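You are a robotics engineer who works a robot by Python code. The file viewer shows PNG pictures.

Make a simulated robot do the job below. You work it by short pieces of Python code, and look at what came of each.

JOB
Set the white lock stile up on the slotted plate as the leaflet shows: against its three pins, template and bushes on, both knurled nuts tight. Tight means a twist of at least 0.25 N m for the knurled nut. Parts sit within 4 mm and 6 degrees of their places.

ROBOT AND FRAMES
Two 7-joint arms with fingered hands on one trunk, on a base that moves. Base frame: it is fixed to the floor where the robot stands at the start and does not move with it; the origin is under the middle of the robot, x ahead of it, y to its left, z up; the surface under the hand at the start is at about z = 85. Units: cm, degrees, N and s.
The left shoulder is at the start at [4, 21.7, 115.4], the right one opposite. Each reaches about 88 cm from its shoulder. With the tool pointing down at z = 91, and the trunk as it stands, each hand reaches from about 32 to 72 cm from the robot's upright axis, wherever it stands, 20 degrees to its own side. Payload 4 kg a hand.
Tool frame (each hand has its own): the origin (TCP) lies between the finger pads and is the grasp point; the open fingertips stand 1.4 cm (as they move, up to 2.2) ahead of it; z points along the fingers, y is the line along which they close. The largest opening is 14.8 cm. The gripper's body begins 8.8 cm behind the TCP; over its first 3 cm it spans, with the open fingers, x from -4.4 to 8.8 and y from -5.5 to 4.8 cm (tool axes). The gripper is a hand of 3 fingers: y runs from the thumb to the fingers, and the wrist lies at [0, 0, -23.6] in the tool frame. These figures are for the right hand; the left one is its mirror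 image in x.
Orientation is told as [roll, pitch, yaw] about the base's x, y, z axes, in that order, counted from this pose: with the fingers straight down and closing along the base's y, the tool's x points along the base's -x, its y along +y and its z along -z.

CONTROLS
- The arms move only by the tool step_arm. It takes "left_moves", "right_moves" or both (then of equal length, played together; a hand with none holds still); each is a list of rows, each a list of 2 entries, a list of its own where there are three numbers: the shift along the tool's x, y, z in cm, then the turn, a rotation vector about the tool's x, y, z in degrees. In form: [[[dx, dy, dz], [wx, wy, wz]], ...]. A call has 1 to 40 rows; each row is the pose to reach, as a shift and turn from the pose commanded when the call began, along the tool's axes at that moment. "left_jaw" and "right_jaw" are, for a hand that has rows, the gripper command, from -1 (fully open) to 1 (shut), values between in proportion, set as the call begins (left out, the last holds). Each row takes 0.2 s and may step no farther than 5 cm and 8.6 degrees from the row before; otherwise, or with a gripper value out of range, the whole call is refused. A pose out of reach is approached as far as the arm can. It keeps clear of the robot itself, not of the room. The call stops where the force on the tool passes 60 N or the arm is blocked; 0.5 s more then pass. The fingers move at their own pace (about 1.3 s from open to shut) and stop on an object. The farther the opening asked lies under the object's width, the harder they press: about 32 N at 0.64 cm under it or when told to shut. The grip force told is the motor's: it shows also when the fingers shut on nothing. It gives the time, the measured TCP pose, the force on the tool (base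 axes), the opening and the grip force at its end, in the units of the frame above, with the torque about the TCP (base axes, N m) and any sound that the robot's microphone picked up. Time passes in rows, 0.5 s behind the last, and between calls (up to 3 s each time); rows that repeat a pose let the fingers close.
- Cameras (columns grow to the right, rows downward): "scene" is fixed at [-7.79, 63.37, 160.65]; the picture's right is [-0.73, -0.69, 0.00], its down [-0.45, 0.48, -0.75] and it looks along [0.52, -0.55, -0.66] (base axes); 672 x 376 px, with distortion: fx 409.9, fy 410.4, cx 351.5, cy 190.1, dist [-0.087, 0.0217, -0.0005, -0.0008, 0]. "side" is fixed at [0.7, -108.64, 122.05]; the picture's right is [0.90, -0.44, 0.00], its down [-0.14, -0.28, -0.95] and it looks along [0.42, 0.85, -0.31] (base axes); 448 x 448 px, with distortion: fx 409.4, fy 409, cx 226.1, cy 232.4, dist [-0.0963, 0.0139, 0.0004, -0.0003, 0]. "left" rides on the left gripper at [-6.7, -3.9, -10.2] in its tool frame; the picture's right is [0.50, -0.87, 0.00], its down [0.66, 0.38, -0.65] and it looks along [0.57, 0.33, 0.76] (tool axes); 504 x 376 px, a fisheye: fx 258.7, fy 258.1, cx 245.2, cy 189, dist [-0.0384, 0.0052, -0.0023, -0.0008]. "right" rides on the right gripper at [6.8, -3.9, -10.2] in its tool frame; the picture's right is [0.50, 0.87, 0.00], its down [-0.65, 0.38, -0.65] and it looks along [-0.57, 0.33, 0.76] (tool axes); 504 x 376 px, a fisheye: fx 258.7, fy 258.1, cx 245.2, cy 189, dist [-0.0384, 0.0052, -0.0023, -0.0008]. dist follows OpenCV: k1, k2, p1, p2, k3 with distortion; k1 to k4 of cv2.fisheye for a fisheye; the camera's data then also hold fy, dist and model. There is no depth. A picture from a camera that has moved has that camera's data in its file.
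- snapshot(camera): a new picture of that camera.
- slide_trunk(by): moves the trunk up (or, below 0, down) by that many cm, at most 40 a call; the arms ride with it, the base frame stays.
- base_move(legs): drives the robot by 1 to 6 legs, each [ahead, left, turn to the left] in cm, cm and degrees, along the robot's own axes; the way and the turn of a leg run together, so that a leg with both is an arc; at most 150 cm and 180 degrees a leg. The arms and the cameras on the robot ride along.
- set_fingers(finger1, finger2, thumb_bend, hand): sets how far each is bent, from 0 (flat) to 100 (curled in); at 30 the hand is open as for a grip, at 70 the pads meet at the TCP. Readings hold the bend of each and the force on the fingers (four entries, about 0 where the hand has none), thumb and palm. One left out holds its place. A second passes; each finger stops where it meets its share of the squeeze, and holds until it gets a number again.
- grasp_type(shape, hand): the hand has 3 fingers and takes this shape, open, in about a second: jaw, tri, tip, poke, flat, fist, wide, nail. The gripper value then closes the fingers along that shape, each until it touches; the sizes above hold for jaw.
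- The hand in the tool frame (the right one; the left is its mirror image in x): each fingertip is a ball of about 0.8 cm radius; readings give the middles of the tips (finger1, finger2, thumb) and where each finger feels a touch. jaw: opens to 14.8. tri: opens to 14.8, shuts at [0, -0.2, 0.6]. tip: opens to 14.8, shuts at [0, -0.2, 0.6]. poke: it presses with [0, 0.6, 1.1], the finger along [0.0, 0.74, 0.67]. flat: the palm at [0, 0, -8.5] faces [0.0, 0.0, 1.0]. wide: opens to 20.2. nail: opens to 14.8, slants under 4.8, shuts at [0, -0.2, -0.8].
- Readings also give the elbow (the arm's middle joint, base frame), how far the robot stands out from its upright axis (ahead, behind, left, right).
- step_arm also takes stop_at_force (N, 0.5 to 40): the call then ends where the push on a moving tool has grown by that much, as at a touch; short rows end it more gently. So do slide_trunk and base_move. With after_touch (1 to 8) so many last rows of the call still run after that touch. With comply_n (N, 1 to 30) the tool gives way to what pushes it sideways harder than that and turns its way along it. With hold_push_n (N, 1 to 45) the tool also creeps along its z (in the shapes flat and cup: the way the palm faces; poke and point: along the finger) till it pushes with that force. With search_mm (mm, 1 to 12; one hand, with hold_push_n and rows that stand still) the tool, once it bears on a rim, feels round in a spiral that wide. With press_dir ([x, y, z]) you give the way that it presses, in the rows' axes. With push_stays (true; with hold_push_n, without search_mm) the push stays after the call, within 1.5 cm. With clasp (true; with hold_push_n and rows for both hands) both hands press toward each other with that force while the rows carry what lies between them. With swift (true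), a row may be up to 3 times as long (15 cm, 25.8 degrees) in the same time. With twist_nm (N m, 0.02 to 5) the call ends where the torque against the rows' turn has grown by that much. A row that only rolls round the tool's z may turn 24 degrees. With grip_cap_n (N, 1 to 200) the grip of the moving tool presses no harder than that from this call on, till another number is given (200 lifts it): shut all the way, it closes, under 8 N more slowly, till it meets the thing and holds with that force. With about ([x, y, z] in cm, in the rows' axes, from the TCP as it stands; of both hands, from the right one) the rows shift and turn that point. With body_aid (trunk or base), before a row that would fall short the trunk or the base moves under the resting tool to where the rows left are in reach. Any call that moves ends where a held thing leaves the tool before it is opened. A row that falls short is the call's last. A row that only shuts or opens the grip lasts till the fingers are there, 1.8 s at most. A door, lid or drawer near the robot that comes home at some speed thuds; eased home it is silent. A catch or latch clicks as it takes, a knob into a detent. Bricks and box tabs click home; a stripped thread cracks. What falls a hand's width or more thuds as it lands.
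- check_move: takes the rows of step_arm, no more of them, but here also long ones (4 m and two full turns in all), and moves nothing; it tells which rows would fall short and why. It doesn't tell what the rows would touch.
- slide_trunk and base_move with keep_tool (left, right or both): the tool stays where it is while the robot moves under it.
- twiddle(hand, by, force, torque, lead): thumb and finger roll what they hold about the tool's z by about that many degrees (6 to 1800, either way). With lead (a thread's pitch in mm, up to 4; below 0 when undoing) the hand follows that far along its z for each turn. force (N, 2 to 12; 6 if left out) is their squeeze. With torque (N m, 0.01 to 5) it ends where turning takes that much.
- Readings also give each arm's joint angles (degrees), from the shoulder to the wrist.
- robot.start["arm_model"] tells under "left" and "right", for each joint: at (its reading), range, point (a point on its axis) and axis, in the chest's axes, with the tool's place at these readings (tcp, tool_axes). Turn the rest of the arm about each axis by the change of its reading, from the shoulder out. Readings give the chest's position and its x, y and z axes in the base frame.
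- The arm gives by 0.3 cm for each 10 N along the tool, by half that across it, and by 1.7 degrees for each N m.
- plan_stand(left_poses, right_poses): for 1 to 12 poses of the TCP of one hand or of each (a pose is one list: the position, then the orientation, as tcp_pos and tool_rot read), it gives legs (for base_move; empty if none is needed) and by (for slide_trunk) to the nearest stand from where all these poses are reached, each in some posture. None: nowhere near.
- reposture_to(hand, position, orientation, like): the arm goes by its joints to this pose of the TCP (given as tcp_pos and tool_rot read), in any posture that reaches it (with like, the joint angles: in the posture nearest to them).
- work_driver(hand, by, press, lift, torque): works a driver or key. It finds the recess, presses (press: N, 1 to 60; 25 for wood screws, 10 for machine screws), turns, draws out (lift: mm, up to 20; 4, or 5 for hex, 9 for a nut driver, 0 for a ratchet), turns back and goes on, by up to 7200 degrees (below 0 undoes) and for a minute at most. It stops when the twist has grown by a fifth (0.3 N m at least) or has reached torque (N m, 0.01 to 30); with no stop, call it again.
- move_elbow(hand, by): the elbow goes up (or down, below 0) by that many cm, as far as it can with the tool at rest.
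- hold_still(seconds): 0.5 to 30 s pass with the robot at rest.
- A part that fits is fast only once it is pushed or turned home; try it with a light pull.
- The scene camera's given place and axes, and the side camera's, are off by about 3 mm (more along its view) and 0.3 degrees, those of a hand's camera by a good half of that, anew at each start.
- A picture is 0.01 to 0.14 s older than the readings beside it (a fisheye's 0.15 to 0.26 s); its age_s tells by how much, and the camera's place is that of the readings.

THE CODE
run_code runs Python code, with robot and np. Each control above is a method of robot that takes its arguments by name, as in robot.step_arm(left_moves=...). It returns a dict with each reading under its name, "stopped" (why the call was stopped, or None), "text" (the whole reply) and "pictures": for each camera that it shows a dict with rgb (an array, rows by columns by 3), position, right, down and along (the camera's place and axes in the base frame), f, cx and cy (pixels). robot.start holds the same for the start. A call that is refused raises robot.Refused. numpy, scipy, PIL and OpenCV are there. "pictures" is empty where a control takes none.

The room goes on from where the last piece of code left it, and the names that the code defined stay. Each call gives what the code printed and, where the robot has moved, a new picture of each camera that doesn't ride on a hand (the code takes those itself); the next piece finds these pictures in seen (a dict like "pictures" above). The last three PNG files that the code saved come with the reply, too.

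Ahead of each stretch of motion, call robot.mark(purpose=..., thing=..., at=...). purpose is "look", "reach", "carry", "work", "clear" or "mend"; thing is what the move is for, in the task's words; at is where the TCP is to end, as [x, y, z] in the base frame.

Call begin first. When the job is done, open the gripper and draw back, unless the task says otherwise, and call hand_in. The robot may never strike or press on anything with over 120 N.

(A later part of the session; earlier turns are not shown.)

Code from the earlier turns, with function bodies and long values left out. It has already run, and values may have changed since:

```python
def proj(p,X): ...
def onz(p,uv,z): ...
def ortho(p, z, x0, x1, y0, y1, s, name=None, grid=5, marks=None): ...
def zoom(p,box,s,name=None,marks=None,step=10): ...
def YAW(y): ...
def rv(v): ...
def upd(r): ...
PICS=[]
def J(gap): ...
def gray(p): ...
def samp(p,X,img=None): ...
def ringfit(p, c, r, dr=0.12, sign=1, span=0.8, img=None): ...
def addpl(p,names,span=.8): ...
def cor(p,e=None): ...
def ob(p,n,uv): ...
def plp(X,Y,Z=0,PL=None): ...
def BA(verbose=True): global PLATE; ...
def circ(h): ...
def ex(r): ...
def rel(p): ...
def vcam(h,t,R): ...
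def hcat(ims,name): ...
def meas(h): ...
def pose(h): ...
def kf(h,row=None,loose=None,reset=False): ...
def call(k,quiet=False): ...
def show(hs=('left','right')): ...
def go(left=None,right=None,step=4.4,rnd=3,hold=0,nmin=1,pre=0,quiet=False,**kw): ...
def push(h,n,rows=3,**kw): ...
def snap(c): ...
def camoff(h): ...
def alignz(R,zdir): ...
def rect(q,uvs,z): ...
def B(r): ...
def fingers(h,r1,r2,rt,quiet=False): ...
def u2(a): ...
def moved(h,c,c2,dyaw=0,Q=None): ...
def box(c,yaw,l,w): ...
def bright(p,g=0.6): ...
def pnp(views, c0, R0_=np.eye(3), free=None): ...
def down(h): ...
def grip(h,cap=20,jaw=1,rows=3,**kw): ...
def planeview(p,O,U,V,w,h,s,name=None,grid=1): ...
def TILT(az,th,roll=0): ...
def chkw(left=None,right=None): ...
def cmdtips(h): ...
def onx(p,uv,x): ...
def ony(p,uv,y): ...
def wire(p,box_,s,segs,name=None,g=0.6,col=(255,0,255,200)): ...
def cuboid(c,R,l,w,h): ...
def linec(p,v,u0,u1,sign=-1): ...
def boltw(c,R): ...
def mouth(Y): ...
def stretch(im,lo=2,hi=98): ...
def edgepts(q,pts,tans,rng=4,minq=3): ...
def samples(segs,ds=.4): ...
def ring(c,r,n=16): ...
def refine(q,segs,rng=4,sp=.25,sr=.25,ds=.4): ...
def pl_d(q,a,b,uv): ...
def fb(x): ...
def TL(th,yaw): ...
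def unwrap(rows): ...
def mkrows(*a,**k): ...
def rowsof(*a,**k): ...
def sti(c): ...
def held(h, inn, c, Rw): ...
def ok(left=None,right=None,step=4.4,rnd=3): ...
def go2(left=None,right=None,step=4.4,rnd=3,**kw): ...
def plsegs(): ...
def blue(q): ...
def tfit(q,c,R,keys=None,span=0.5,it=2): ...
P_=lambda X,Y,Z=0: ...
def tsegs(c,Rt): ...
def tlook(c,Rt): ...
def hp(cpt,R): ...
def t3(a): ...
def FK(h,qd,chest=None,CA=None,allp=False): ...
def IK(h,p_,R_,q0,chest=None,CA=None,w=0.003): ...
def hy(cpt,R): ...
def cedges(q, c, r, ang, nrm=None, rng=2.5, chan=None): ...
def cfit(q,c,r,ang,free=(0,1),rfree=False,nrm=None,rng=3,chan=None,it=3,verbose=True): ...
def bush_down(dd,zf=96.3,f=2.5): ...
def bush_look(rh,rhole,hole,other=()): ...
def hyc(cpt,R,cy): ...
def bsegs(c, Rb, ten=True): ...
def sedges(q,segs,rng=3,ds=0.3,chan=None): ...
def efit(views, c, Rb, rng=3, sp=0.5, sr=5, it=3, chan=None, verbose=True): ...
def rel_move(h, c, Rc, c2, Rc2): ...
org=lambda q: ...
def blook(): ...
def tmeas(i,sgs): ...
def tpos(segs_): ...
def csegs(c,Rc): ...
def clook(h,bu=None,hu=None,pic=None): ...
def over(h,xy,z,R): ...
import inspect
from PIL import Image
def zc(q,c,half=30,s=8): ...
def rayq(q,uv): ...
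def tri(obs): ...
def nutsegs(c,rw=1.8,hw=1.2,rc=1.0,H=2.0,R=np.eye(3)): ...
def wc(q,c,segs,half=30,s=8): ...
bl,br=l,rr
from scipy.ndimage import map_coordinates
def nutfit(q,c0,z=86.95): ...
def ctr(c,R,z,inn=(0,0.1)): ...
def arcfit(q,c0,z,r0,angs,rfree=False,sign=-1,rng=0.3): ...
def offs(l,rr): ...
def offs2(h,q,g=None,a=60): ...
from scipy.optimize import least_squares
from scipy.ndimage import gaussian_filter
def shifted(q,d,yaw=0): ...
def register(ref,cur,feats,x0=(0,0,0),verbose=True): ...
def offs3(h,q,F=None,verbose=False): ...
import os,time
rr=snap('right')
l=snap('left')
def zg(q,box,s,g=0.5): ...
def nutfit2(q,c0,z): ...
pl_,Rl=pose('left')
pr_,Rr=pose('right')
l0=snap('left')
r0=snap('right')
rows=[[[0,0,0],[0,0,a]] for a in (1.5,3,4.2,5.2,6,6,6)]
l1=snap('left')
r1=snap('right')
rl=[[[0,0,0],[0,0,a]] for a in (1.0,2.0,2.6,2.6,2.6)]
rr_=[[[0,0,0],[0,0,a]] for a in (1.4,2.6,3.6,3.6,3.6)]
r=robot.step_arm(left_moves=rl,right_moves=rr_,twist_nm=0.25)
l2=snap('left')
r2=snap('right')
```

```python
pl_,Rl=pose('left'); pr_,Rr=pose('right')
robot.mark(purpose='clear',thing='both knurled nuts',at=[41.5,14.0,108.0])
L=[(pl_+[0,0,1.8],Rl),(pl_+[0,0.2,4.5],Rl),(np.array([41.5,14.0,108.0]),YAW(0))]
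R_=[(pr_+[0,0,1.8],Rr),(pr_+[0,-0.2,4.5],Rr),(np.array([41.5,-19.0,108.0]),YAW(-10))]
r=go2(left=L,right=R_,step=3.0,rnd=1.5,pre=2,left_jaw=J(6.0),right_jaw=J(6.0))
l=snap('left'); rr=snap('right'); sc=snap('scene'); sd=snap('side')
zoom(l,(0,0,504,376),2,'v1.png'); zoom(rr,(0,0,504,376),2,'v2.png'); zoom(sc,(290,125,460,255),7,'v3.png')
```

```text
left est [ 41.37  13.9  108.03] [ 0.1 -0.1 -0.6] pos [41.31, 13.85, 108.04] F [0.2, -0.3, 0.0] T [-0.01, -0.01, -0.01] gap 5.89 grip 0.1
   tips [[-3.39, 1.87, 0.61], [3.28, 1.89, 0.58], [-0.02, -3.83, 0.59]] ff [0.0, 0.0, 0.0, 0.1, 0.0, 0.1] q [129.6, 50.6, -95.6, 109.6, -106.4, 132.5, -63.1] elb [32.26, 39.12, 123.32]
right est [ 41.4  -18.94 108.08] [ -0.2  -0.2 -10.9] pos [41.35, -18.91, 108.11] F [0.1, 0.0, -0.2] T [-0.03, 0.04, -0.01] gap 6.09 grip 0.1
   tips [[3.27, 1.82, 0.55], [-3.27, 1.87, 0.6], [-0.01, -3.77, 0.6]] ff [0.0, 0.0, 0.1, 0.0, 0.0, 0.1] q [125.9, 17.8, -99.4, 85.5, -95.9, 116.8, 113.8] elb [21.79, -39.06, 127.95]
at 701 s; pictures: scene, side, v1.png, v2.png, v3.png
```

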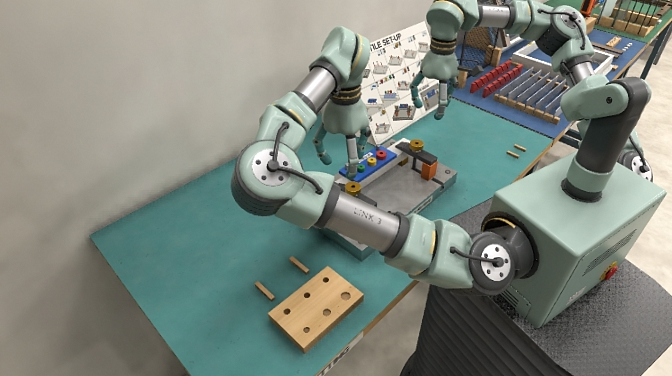

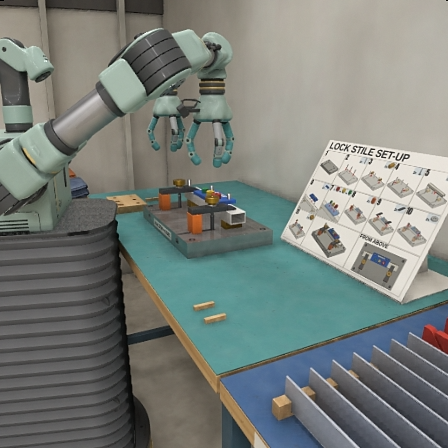

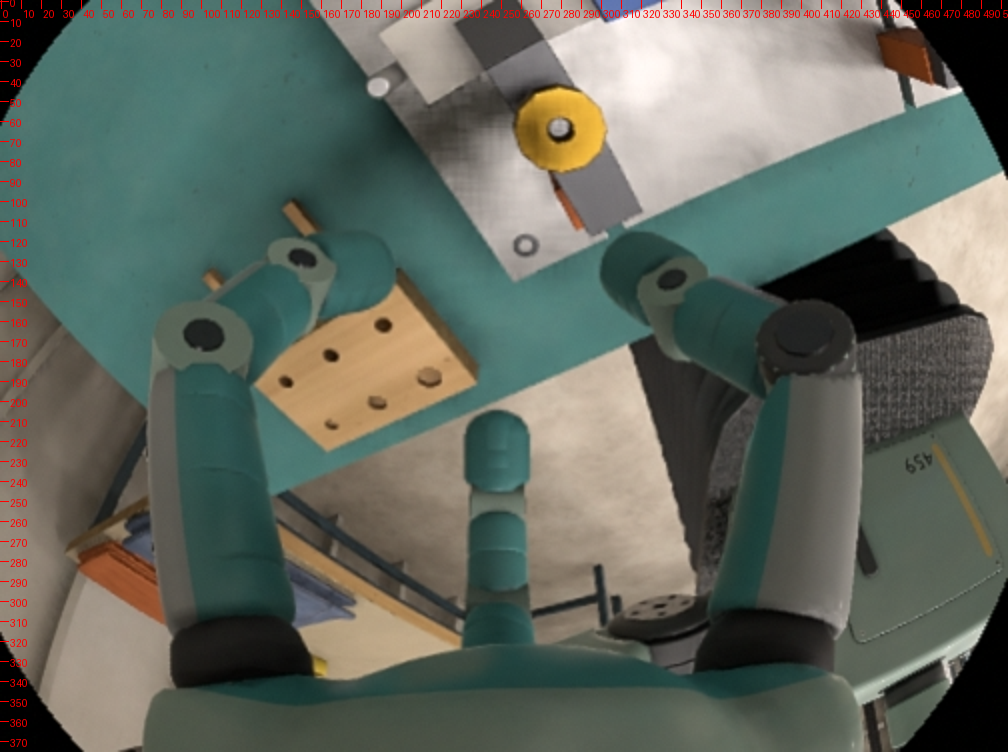

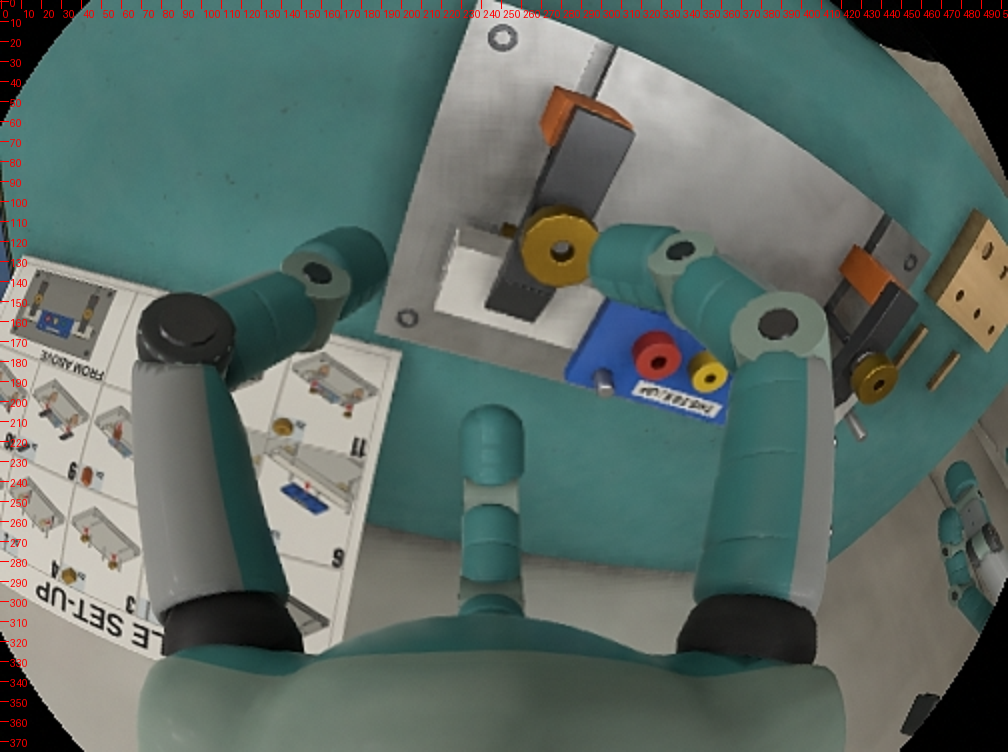

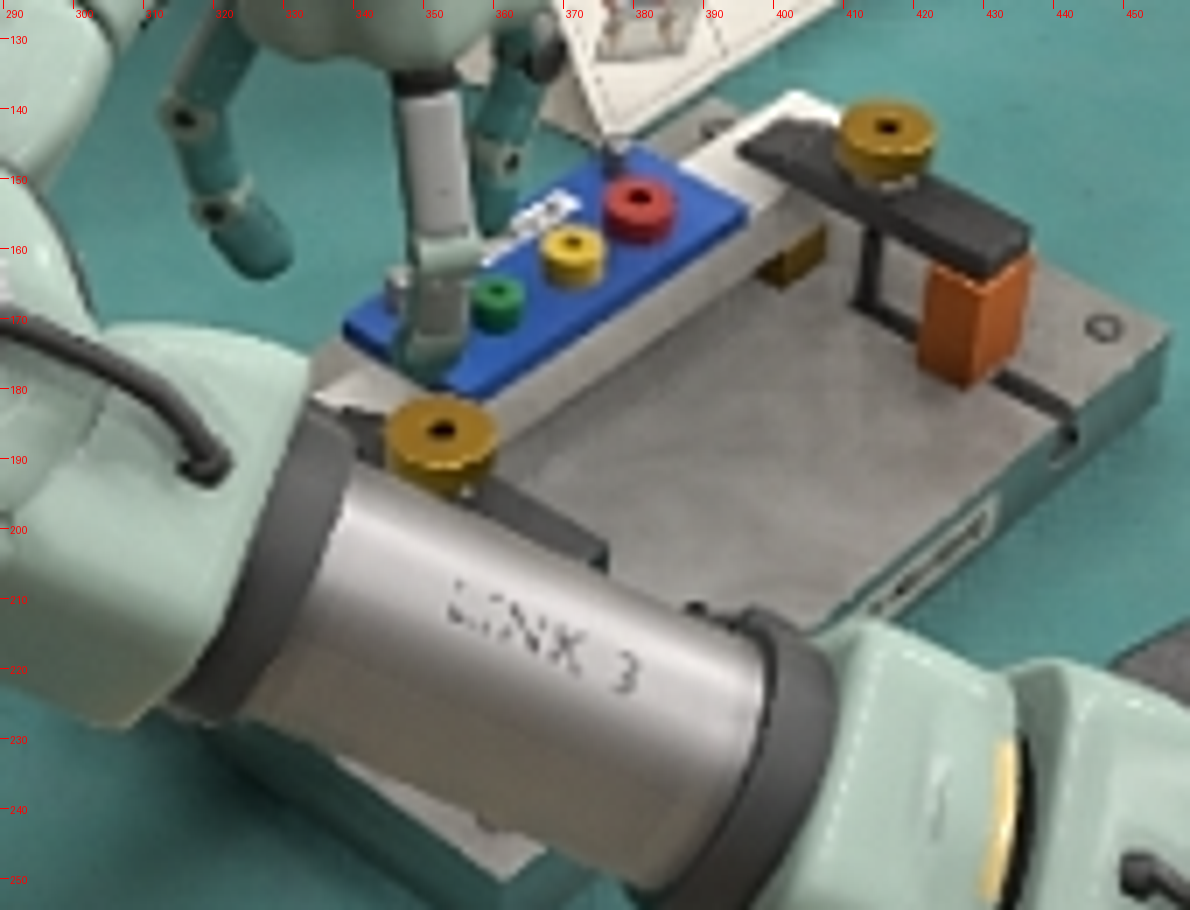

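```python
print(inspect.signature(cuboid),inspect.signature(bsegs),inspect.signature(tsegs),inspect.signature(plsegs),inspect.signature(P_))
def rect(X0,X1,Y0,Y1,z):
    c=[P_(X0,Y0,z-88.854),P_(X1,Y0,z-88.854),P_(X1,Y1,z-88.854),P_(X0,Y1,z-88.854)]
    return [(c[i],c[(i+1)%4]) for i in range(4)]
def sg(a,b): return (P_(a[0],a[1],0),P_(b[0],b[1],0))
ql=refine(cor(l),[sg((-11.5,20),(0,20)),sg((-12,19.5),(-12,15.5)),sg((-12,7),(-12,-6))])
qr=refine(cor(rr),[sg((-11,-20),(11.5,-20)),sg((-12,-11),(-12,11)),sg((12,-19.5),(12,-11))])
if isinstance(ql,tuple): ql=ql[0]; qr=qr[0]
T=rect(-12,12,-20,20,88.854)
for s in (1,-1):
    T+=rect(-8.1,1.2,s*12.5-1.5,s*12.5+1.5,95.35)+ring(P_(-2,s*12.5,97.65-88.854),1.85,24)
T+=rect(1.5,5.5,-16,16,93.85)
wire(ql,(150,0,350,150),6,T,'x1.png'); wire(qr,(170,0,470,230),4,T,'x2.png')
```

```text
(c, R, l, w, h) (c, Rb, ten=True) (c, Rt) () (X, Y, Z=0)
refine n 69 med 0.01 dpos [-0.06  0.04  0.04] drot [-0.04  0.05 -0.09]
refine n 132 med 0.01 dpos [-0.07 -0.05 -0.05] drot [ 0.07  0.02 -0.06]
at 701 s; pictures: x1.png, x2.png
```

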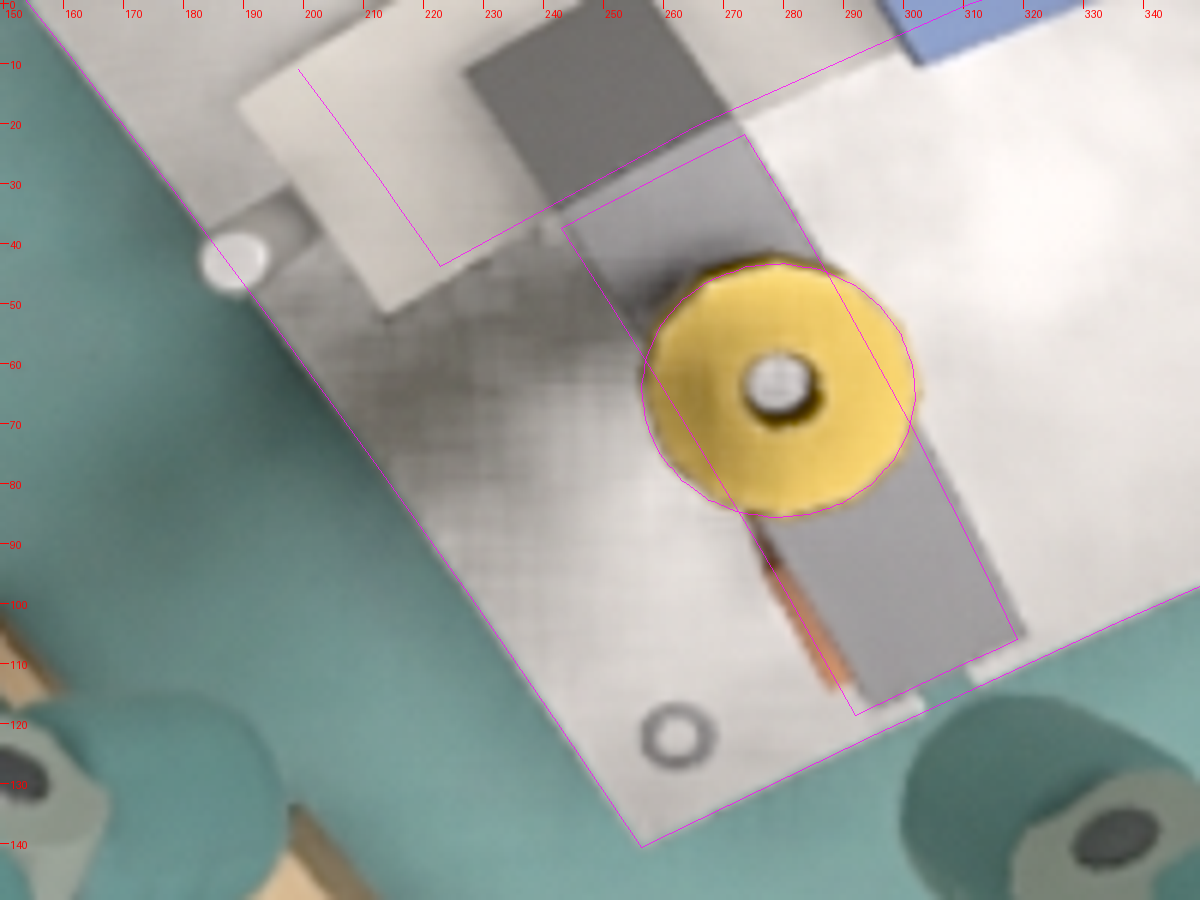

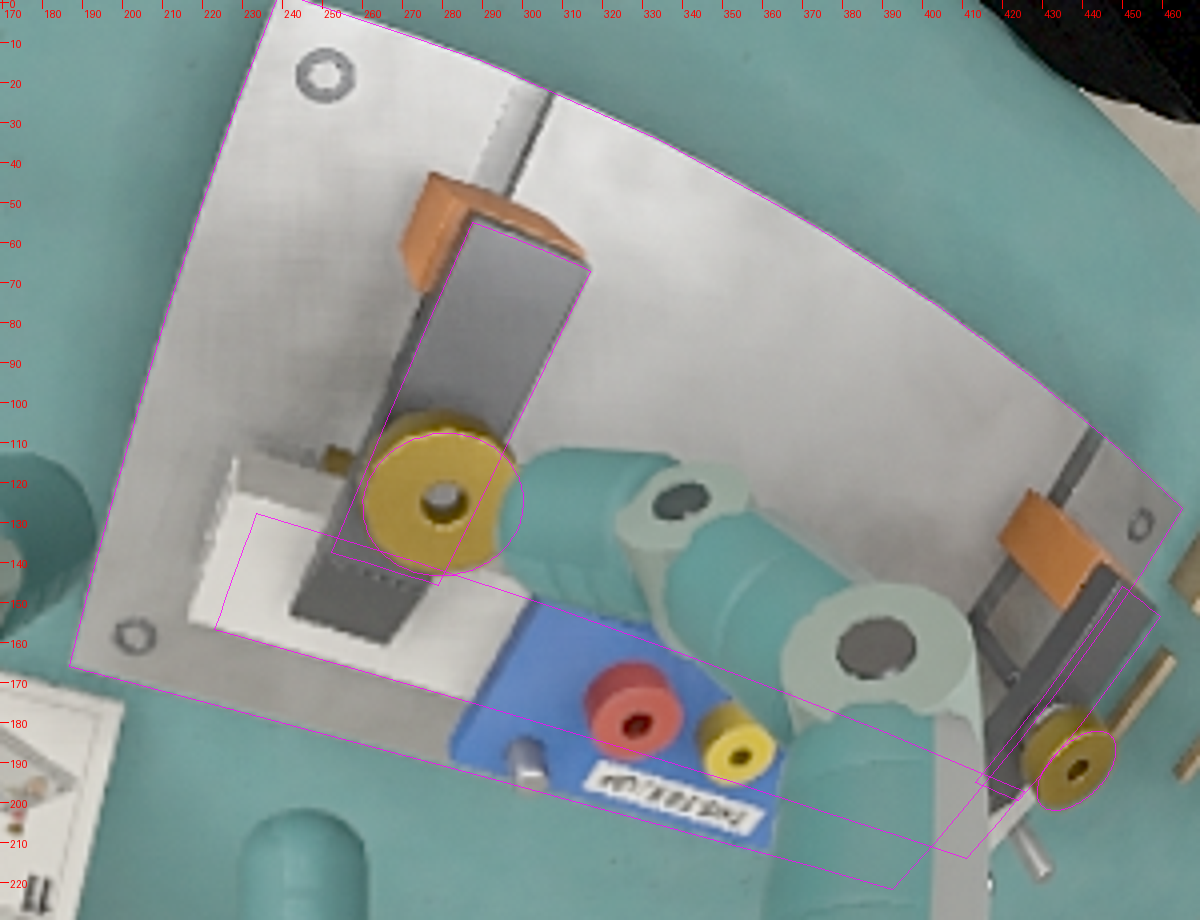

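```python
O=P_(0,0,0); ex=P_(1,0,0)-O; ey=P_(0,1,0)-O
def pc(q,uv,z):
    w=np.array(onz(q,uv,z))-O; return np.round([w@ex,w@ey],2)
print('stile left end',pc(ql,(188.7,16.7),93.85),pc(ql,(213.7,52),93.85),'end pin top',pc(ql,(188.5,43),96.35))
print('stile right end',pc(qr,(228.5,121.7),93.85),pc(qr,(216.6,154.5),93.85),'rear edge',pc(qr,(286,174),93.85),'pin',pc(qr,(302,194.5),96.35))
print('template',pc(qr,(282,188),94.85),pc(qr,(303.5,150.5),94.85),pc(ql,(302.5,11),94.85))
print('bushes',pc(qr,(329,180.3),96.05),pc(qr,(354.3,188.2),96.05))
print('nuts',pc(ql,(279.7,64),97.65),pc(qr,(280.3,124.7),97.65))
print('left clamp',pc(ql,(294,117.5),95.35),pc(ql,(320.3,105),95.35),pc(ql,(241.5,35),95.35),pc(ql,(271.5,19),95.35))
a=ortho(ql,93.85,42,54,8,20,50); b=ortho(qr,93.85,42,54,-22,-6,40)
zoom(sd,(140,165,280,260),9,'y1.png')
sc2=snap('scene')
ref0=robot.start['pictures']['scene']['rgb']; ref1=robot.start['pictures']['side']['rgb']
hcat([Image.fromarray(ref0).resize((1008,564)),Image.fromarray(sc2['rgb']).resize((1008,564))],'y2.png')
hcat([Image.fromarray(ref1).resize((896,896)),Image.fromarray(sd['rgb']).resize((896,896))],'y3.png')
```

```text
stile left end [ 5.61 17.09] [ 1.28 17.16] end pin top [ 3.42 17.96]
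stile right end [  0.96 -16.74] [  5.41 -16.82] rear edge [ 5.39 -8.12] pin [ 5.87 -6.11]
template [ 6.85 -8.12] [ 1.06 -8.06] [0.95 8.19]
bushes [ 3.03 -3.86] [ 2.98 -0.01]
nuts [-1.93 12.45] [ -2.14 -12.58]
left clamp [-8.07 13.77] [-8.05 10.84] [ 1.48 13.98] [ 1.52 11.02]
at 701 s; pictures: y1.png, y3.png
```

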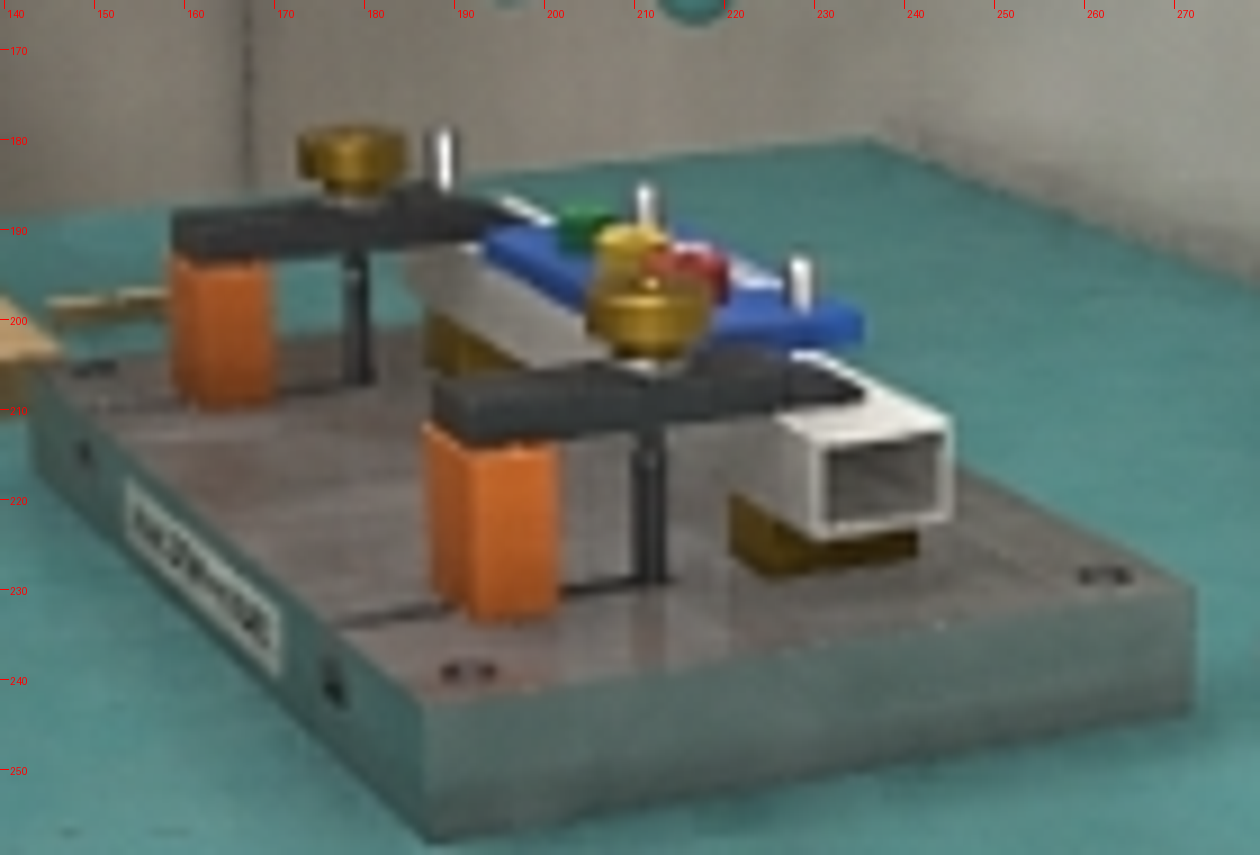

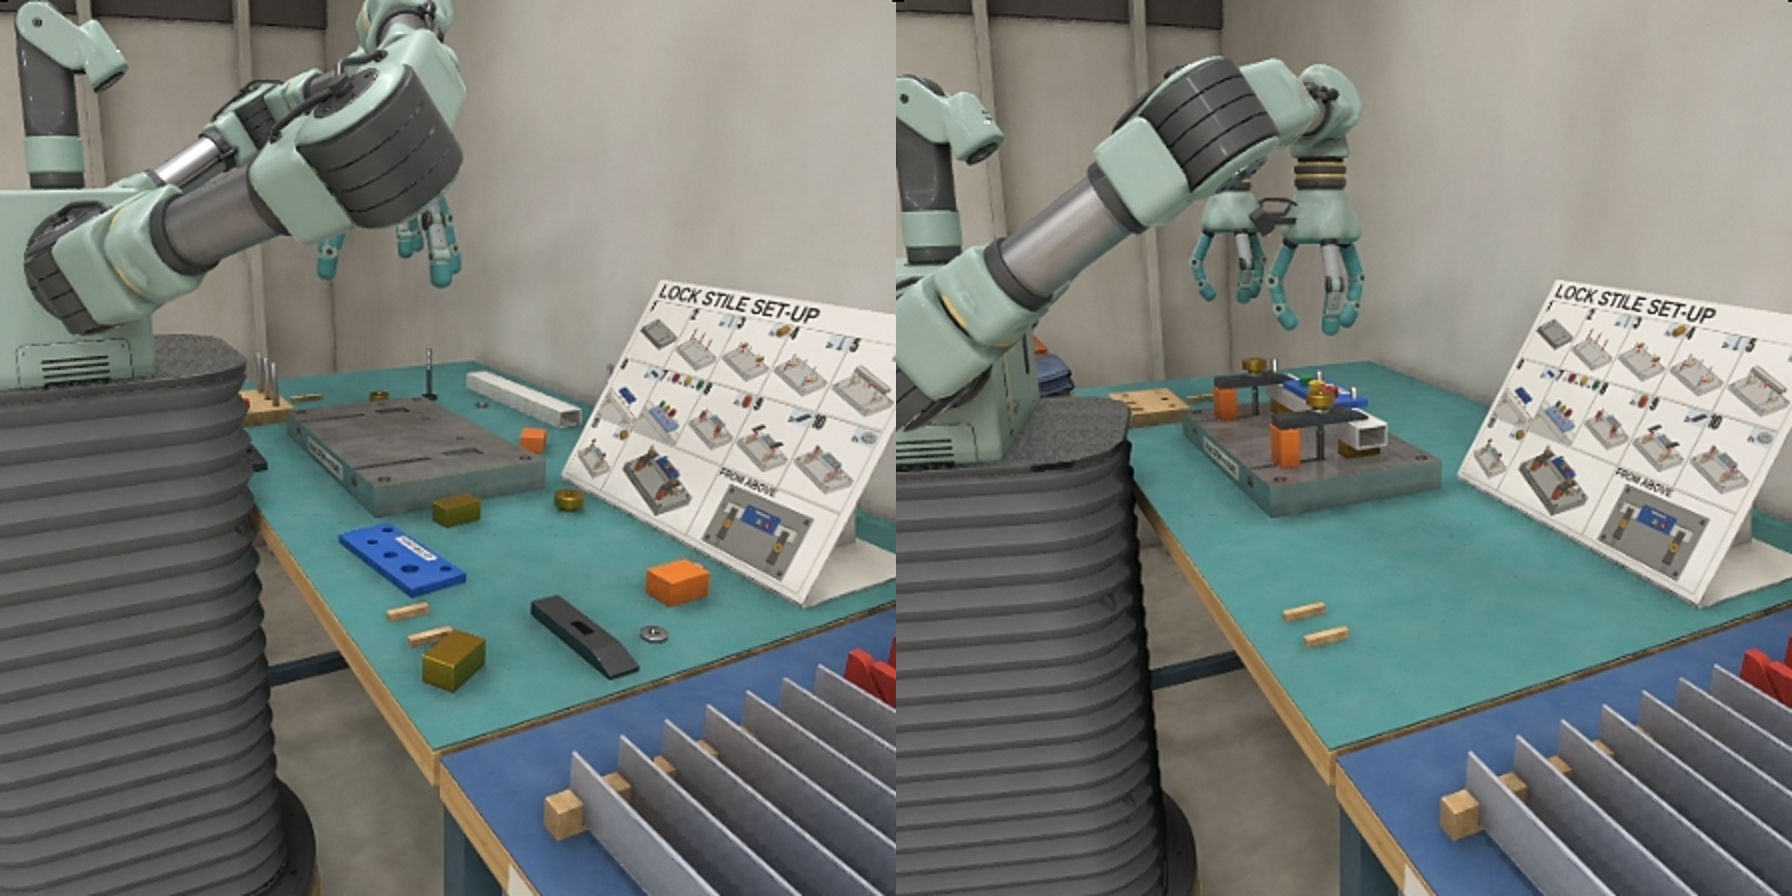

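```python
sds=[(i,p) for i,p in enumerate(PICS) if p['cam']=='side']
def track(imA,imB,box):
    A_=gaussian_filter(imA.astype(float),(0.6,0.6,0)); B_=gaussian_filter(imB.astype(float),(0.6,0.6,0))
    ys,xs=np.mgrid[box[1]:box[3],box[0]:box[2]]; v=A_[ys,xs].reshape(-1,3); v=v-v.mean(0); v/=np.linalg.norm(v)
    def res(y):
        w=np.stack([map_coordinates(B_[...,k],[ys.ravel()+y[1]-10,xs.ravel()+y[0]-10],order=3) for k in range(3)],1); w=w-w.mean(0)
        return (w/np.linalg.norm(w)-v).ravel()
    s=least_squares(res,[10,10],diff_step=0.01); return np.round(s.x-10,2),round(float(np.linalg.norm(s.fun)),2)
for i,p in sds[-24:]:
    print(i,'stile end',track(sd['rgb'],p['rgb'],(232,211,249,224)),'plate',track(sd['rgb'],p['rgb'],(258,222,277,246)),'pinH3',track(sd['rgb'],p['rgb'],(224,191,238,203)))
```

```text
178 stile end (array([-1.1 ,  0.05]), 0.16) plate (array([0.6 , 4.27]), 0.89) pinH3 (array([-0.9 , -1.49]), 1.11)
184 stile end (array([-1.07,  0.08]), 0.18) plate (array([0.49, 4.28]), 0.89) pinH3 (array([-0.09, -0.21]), 0.42)
186 stile end (array([ 1.2 , -0.17]), 0.25) plate (array([0.36, 4.1 ]), 0.95) pinH3 (array([ 1.24, -0.12]), 0.47)
189 stile end (array([ 1.2 , -0.17]), 0.24) plate (array([0.36, 4.06]), 0.96) pinH3 (array([ 1.23, -0.13]), 0.47)
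191 stile end (array([ 1.41, -0.2 ]), 0.18) plate (array([0.4 , 4.18]), 0.94) pinH3 (array([ 1.82, -0.21]), 0.3)
193 stile end (array([ 1.39, -0.28]), 0.15) plate (array([0.6 , 4.09]), 0.92) pinH3 (array([ 1.85, -0.27]), 0.45)
220 stile end (array([ 1.31, -0.32]), 0.16) plate (array([-3.3 ,  0.61]), 0.79) pinH3 (array([-1.88,  4.33]), 1.13)
228 stile end (array([ 1.31, -0.28]), 0.15) plate (array([0.01, 0.01]), 0.11) pinH3 (array([ 1.94, -0.11]), 0.29)
241 stile end (array([ 0.09, -0.18]), 0.14) plate (array([ 4.36, 13.25]), 0.81) pinH3 (array([0.03, 0.02]), 0.15)
254 stile end (array([ 0.09, -0.01]), 0.08) plate (array([-0.02,  0.02]), 0.1) pinH3 (array([ 0.83, -0.48]), 0.77)
259 stile end (array([ 0.11, -0.01]), 0.08) plate (array([-0.04,  0.03]), 0.1) pinH3 (array([ 0.04, -0.09]), 0.19)
262 stile end (array([ 0.03, -0.12]), 0.12) plate (array([ 0.1, -0. ]), 0.18) pinH3 (array([0.03, 0.13]), 0.38)
267 stile end (array([-0.01, -0.08]), 0.1) plate (array([ 0.04, -0.02]), 0.18) pinH3 (array([-5.6 ,  1.31]), 1.02)
272 stile end (array([ 0.01, -0.1 ]), 0.1) plate (array([ 0.06, -0.01]), 0.18) pinH3 (array([0.  , 0.12]), 0.46)
277 stile end (array([ 0.09, -0.01]), 0.09) plate (array([-0.05,  0.02]), 0.11) pinH3 (array([ 0.14, -0.1 ]), 0.46)
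281 stile end (array([ 0.08, -0.01]), 0.09) plate (array([-0.03,  0.03]), 0.11) pinH3 (array([ 0.13, -0.1 ]), 0.46)
285 stile end (array([ 0.11, -0.01]), 0.1) plate (array([-0.04,  0.02]), 0.11) pinH3 (array([0.3 , 0.44]), 0.64)
293 stile end (array([ 0.11, -0.  ]), 0.1) plate (array([-0.06,  0.03]), 0.12) pinH3 (array([0.06, 0.56]), 1.09)
308 stile end (array([0.14, 0.01]), 0.13) plate (array([ 0.01, -0.01]), 0.05) pinH3 (array([0.25, 0.27]), 0.74)
312 stile end (array([0.14, 0.  ]), 0.12) plate (array([-0.02, -0.01]), 0.06) pinH3 (array([0.35, 0.01]), 0.66)
314 stile end (array([ 0.01, -0.03]), 0.13) plate (array([-0.  , -0.01]), 0.06) pinH3 (array([ 0.27, -0.17]), 0.64)
316 stile end (array([ 0.01, -0.  ]), 0.14) plate (array([-0.02, -0.03]), 0.07) pinH3 (array([-1.25, -1.61]), 0.97)
319 stile end (array([0.07, 0.04]), 0.1) plate (array([-0.02, -0.  ]), 0.06) pinH3 (array([0., 0.]), 1.0)
331 stile end (array([0., 0.]), 0.0) plate (array([0., 0.]), 0.0) pinH3 (array([0., 0.]), 0.0)
at 701 s; pictures: none, as the robot has not moved
```

```python
qbr=refine(cor(br),[sg((-1,-20),(9,-20)),sg((-12,-19.5),(-12,-15.5)),sg((-12,-10),(-12,-6))])
qbl=refine(cor(bl),[sg((-7,20),(4,20)),sg((-12,7),(-12,-3))])
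if isinstance(qbr,tuple): qbr=qbr[0]; qbl=qbl[0]
def edgeX(q,Ys,X0,z,rng=0.5):
    im=q['rgb'].astype(float); out=[]
    for Y in Ys:
        xs=np.linspace(X0-rng,X0+rng,41); X=np.array([P_(x,Y,z-88.854) for x in xs]); uv=np.array(proj(q,X))
        v=np.stack([map_coordinates(im[...,k],[uv[:,1],uv[:,0]],order=1) for k in range(3)],1); g=np.linalg.norm(np.gradient(v,axis=0),axis=1)
        k=np.argmax(g); w=g[max(k-4,0):k+5]**2; out.append(round(float((w*xs[max(k-4,0):k+5]).sum()/w.sum()),2))
    return out
print('right rear edge',edgeX(qbr,[-16.3,-15.5,-14,-13,-12,-11,-10,-9],5.6,93.85))
print('left rear edge',edgeX(qbl,[16,14,13,12,11,10,9],5.6,93.85))
S=rect(1.2,5.6,-17,17,93.85)
for X,Y in ((6.2,6),(6.2,-6),(3.4,17.6)):
    S+=ring(P_(X,Y,96.35-88.854),0.6,20)+ring(P_(X,Y,94.85-88.854),0.6,20)
wire(qbr,(60,0,330,110),6,S,'z1.png'); wire(qbl,(150,0,450,130),5,S,'z2.png')
```

```text
refine n 39 med 0.01 dpos [-0.09  0.08  0.05] drot [-0.06 -0.01  0.02]
refine n 39 med 0.17 dpos [-0.08  0.05  0.08] drot [-0.02  0.02 -0.06]
right rear edge [5.48, 5.43, 5.51, 5.52, 5.52, 5.5, 5.48, 5.48]
left rear edge [5.89, 5.81, 5.79, 5.79, 5.78, 5.76, 5.75]
at 701 s; pictures: z1.png, z2.png
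```

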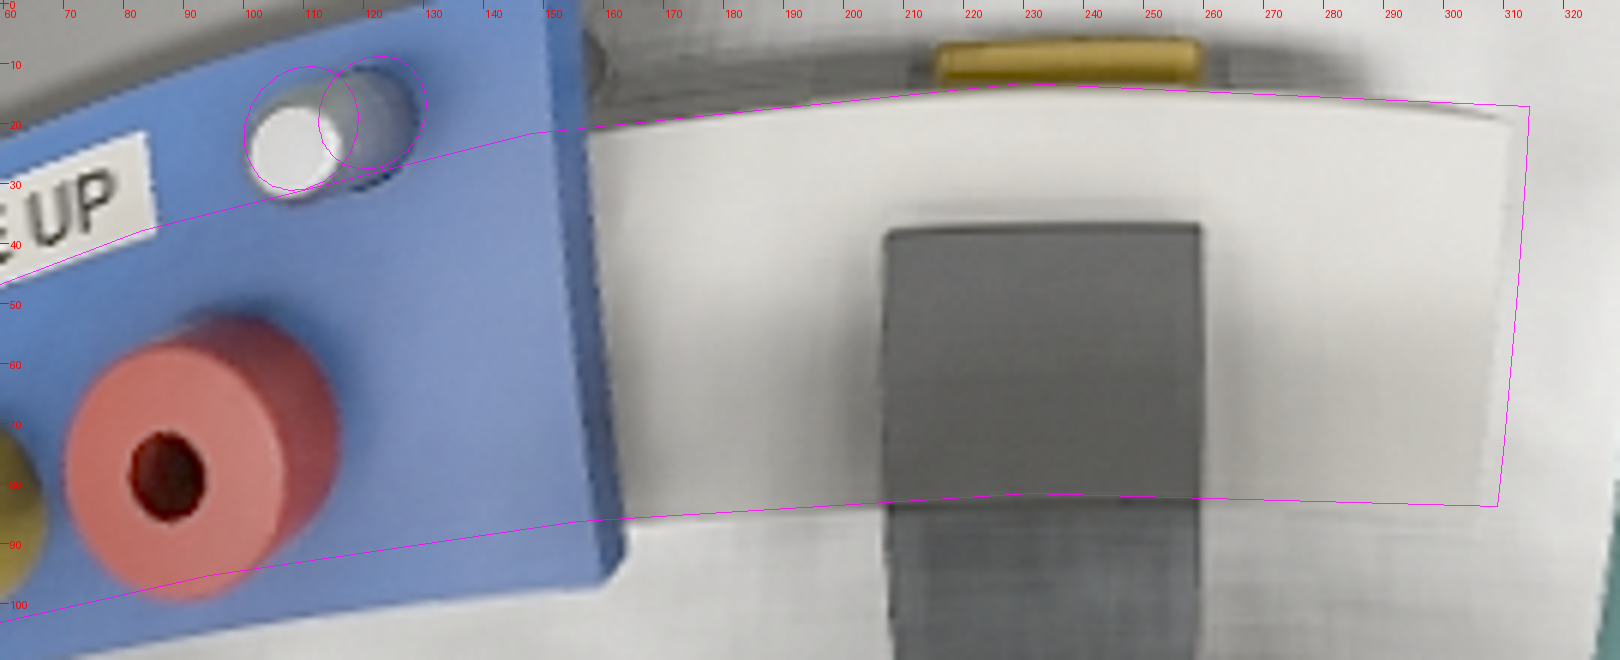

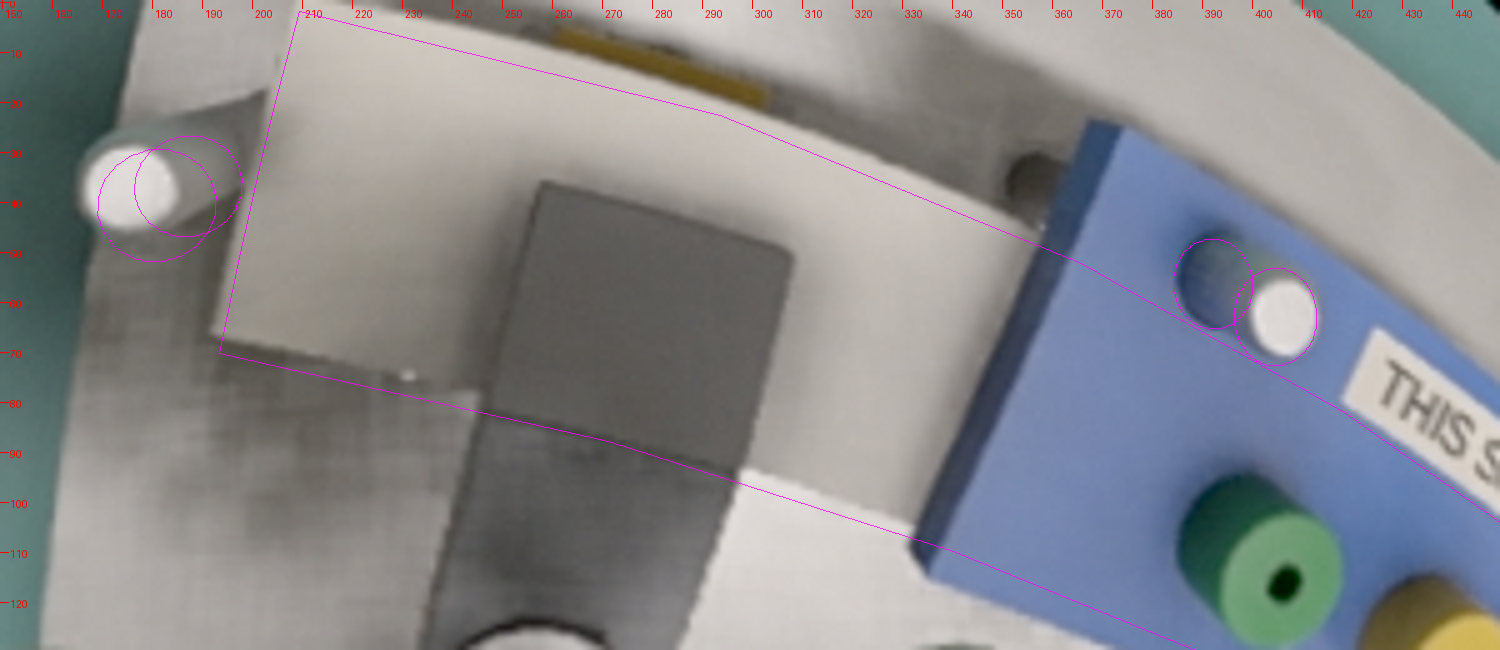

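```python
robot.mark(purpose='clear',thing='lock stile set-up',at=[38.0,22.0,113.0])
r=go2(left=[(np.array([38.0,22.0,113.0]),YAW(10))],right=[(np.array([35.0,-27.0,113.0]),YAW(0))],step=2.5,left_jaw=-1,right_jaw=-1,grip_cap_n=200)
sc=snap('scene'); sd2=snap('side')
print(track(sd['rgb'],sd2['rgb'],(232,211,249,224)),track(sd['rgb'],sd2['rgb'],(203,192,222,208)),track(sd['rgb'],sd2['rgb'],(170,176,188,190)))
zoom(sc,(285,120,465,260),7,'end1.png')
```

```text
Traceback (most recent call last):
  File "code235", line 3, in <module>
    r=go2(left=[(np.array([38.0,22.0,113.0]),YAW(10))],right=[(np.array([35.0,-27.0,113.0]),YAW(0))],step=2.5,left_jaw=-1,right_jaw=-1,grip_cap_n=200)
  File "code107", line 10, in go2
    return go(left=left,right=right,step=step,rnd=rnd,**kw)
  File "code17", line 45, in go
    k.update(kw); return call(k,quiet)
                         ~~~~^^^^^^^^^
  File "code17", line 36, in call
    if not quiet: ex(r); show(hs)
                  ~~^^^
TypeError: 'numpy.ndarray' object is not callable
at 703 s; pictures: scene, side
```

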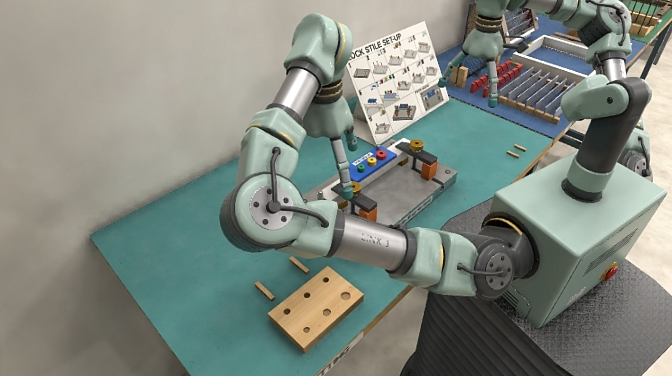

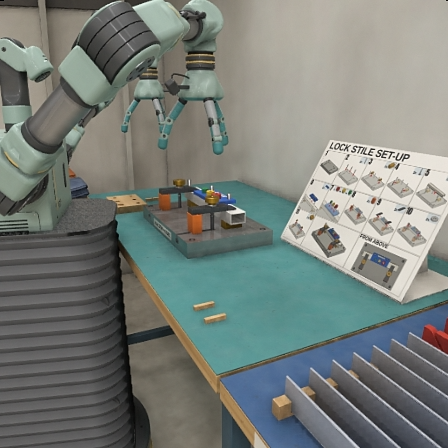

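```python
show()
sc=snap('scene'); sd2=snap('side')
print(track(sd['rgb'],sd2['rgb'],(232,211,249,224)),track(sd['rgb'],sd2['rgb'],(203,192,222,208)),track(sd['rgb'],sd2['rgb'],(170,176,188,190)))
zoom(sc,(285,120,465,260),7,'end1.png')
Image.fromarray(np.hstack([robot.start['pictures']['scene']['rgb'],sc['rgb']])).save('end2.png')
time.sleep(1)
```

```text
left est [ 37.92  22.01 113.03] [-0.2  0.   9.8] pos [37.86, 22.02, 113.05] F [0.1, 0.1, 0.4] T [0.01, 0.03, 0.01] gap 14.6 grip 0.1
   tips [[-7.14, 4.06, 0.59], [7.09, 4.11, 0.61], [-0.06, -8.19, 0.54]] ff [0.0, 0.0, 0.1, 0.1, 0.0, 0.1] q [145.8, 59.5, -104.3, 108.5, -111.6, 147.7, -72.3] elb [26.1, 44.3, 124.38]
right est [ 35.01 -27.02 112.93] [ 0.1 -0.1 -0.1] pos [35.02, -27.03, 112.87] F [-0.6, 0.3, 0.5] T [0.0, 0.01, -0.02] gap 14.74 grip 0.2
   tips [[7.11, 4.16, 0.6], [-7.12, 4.11, 0.49], [0.03, -8.31, 0.6]] ff [0.0, 0.0, 0.1, 0.1, 0.0, 0.0] q [134.8, 31.2, -101.9, 93.4, -94.6, 123.9, 94.2] elb [14.3, -45.43, 129.5]
(array([ 0.03, -0.04]), 0.08) (array([-0.02,  0.01]), 0.12) (array([-0.  ,  0.01]), 0.1)
at 703 s; pictures: end1.png, end2.png
```

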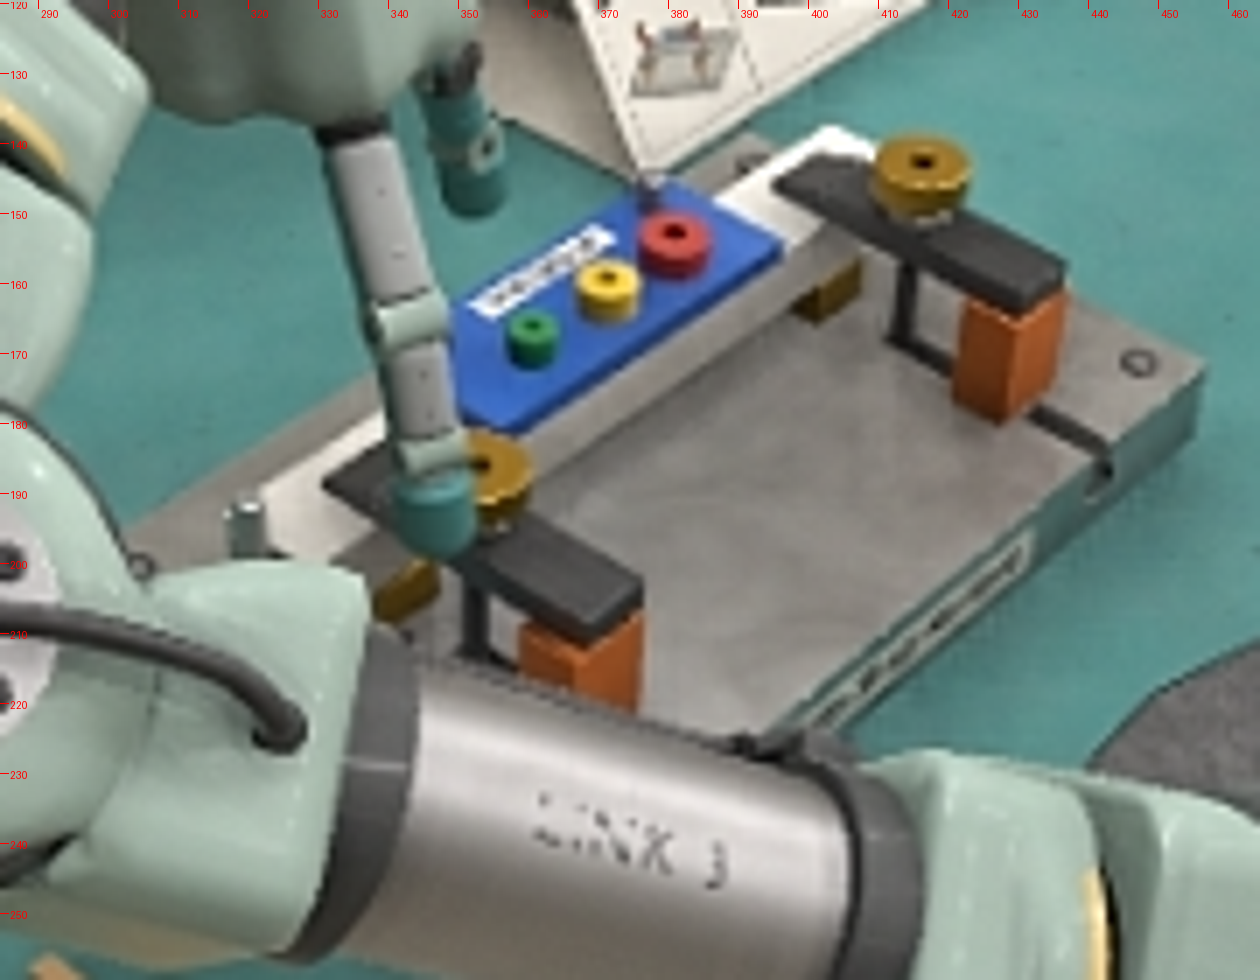

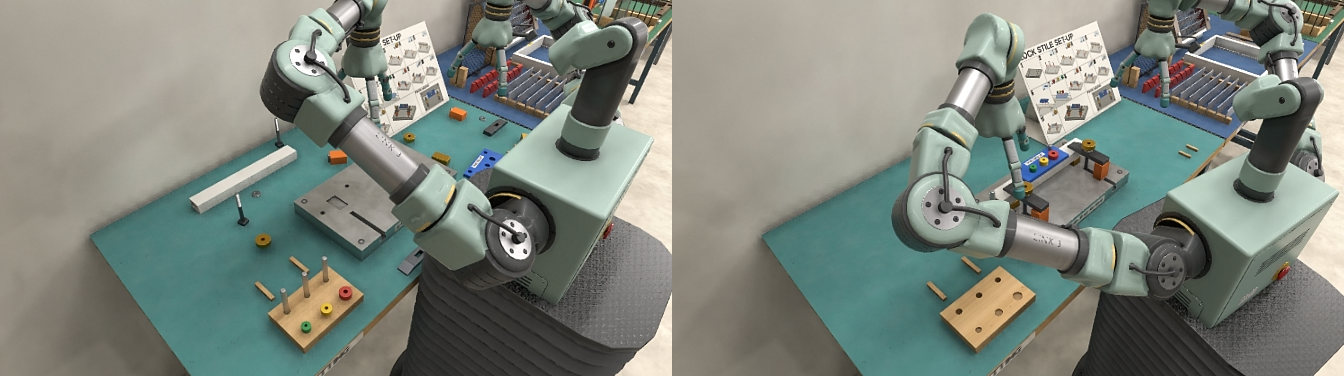

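Request:
hand_in()

```text
Handed in.
```

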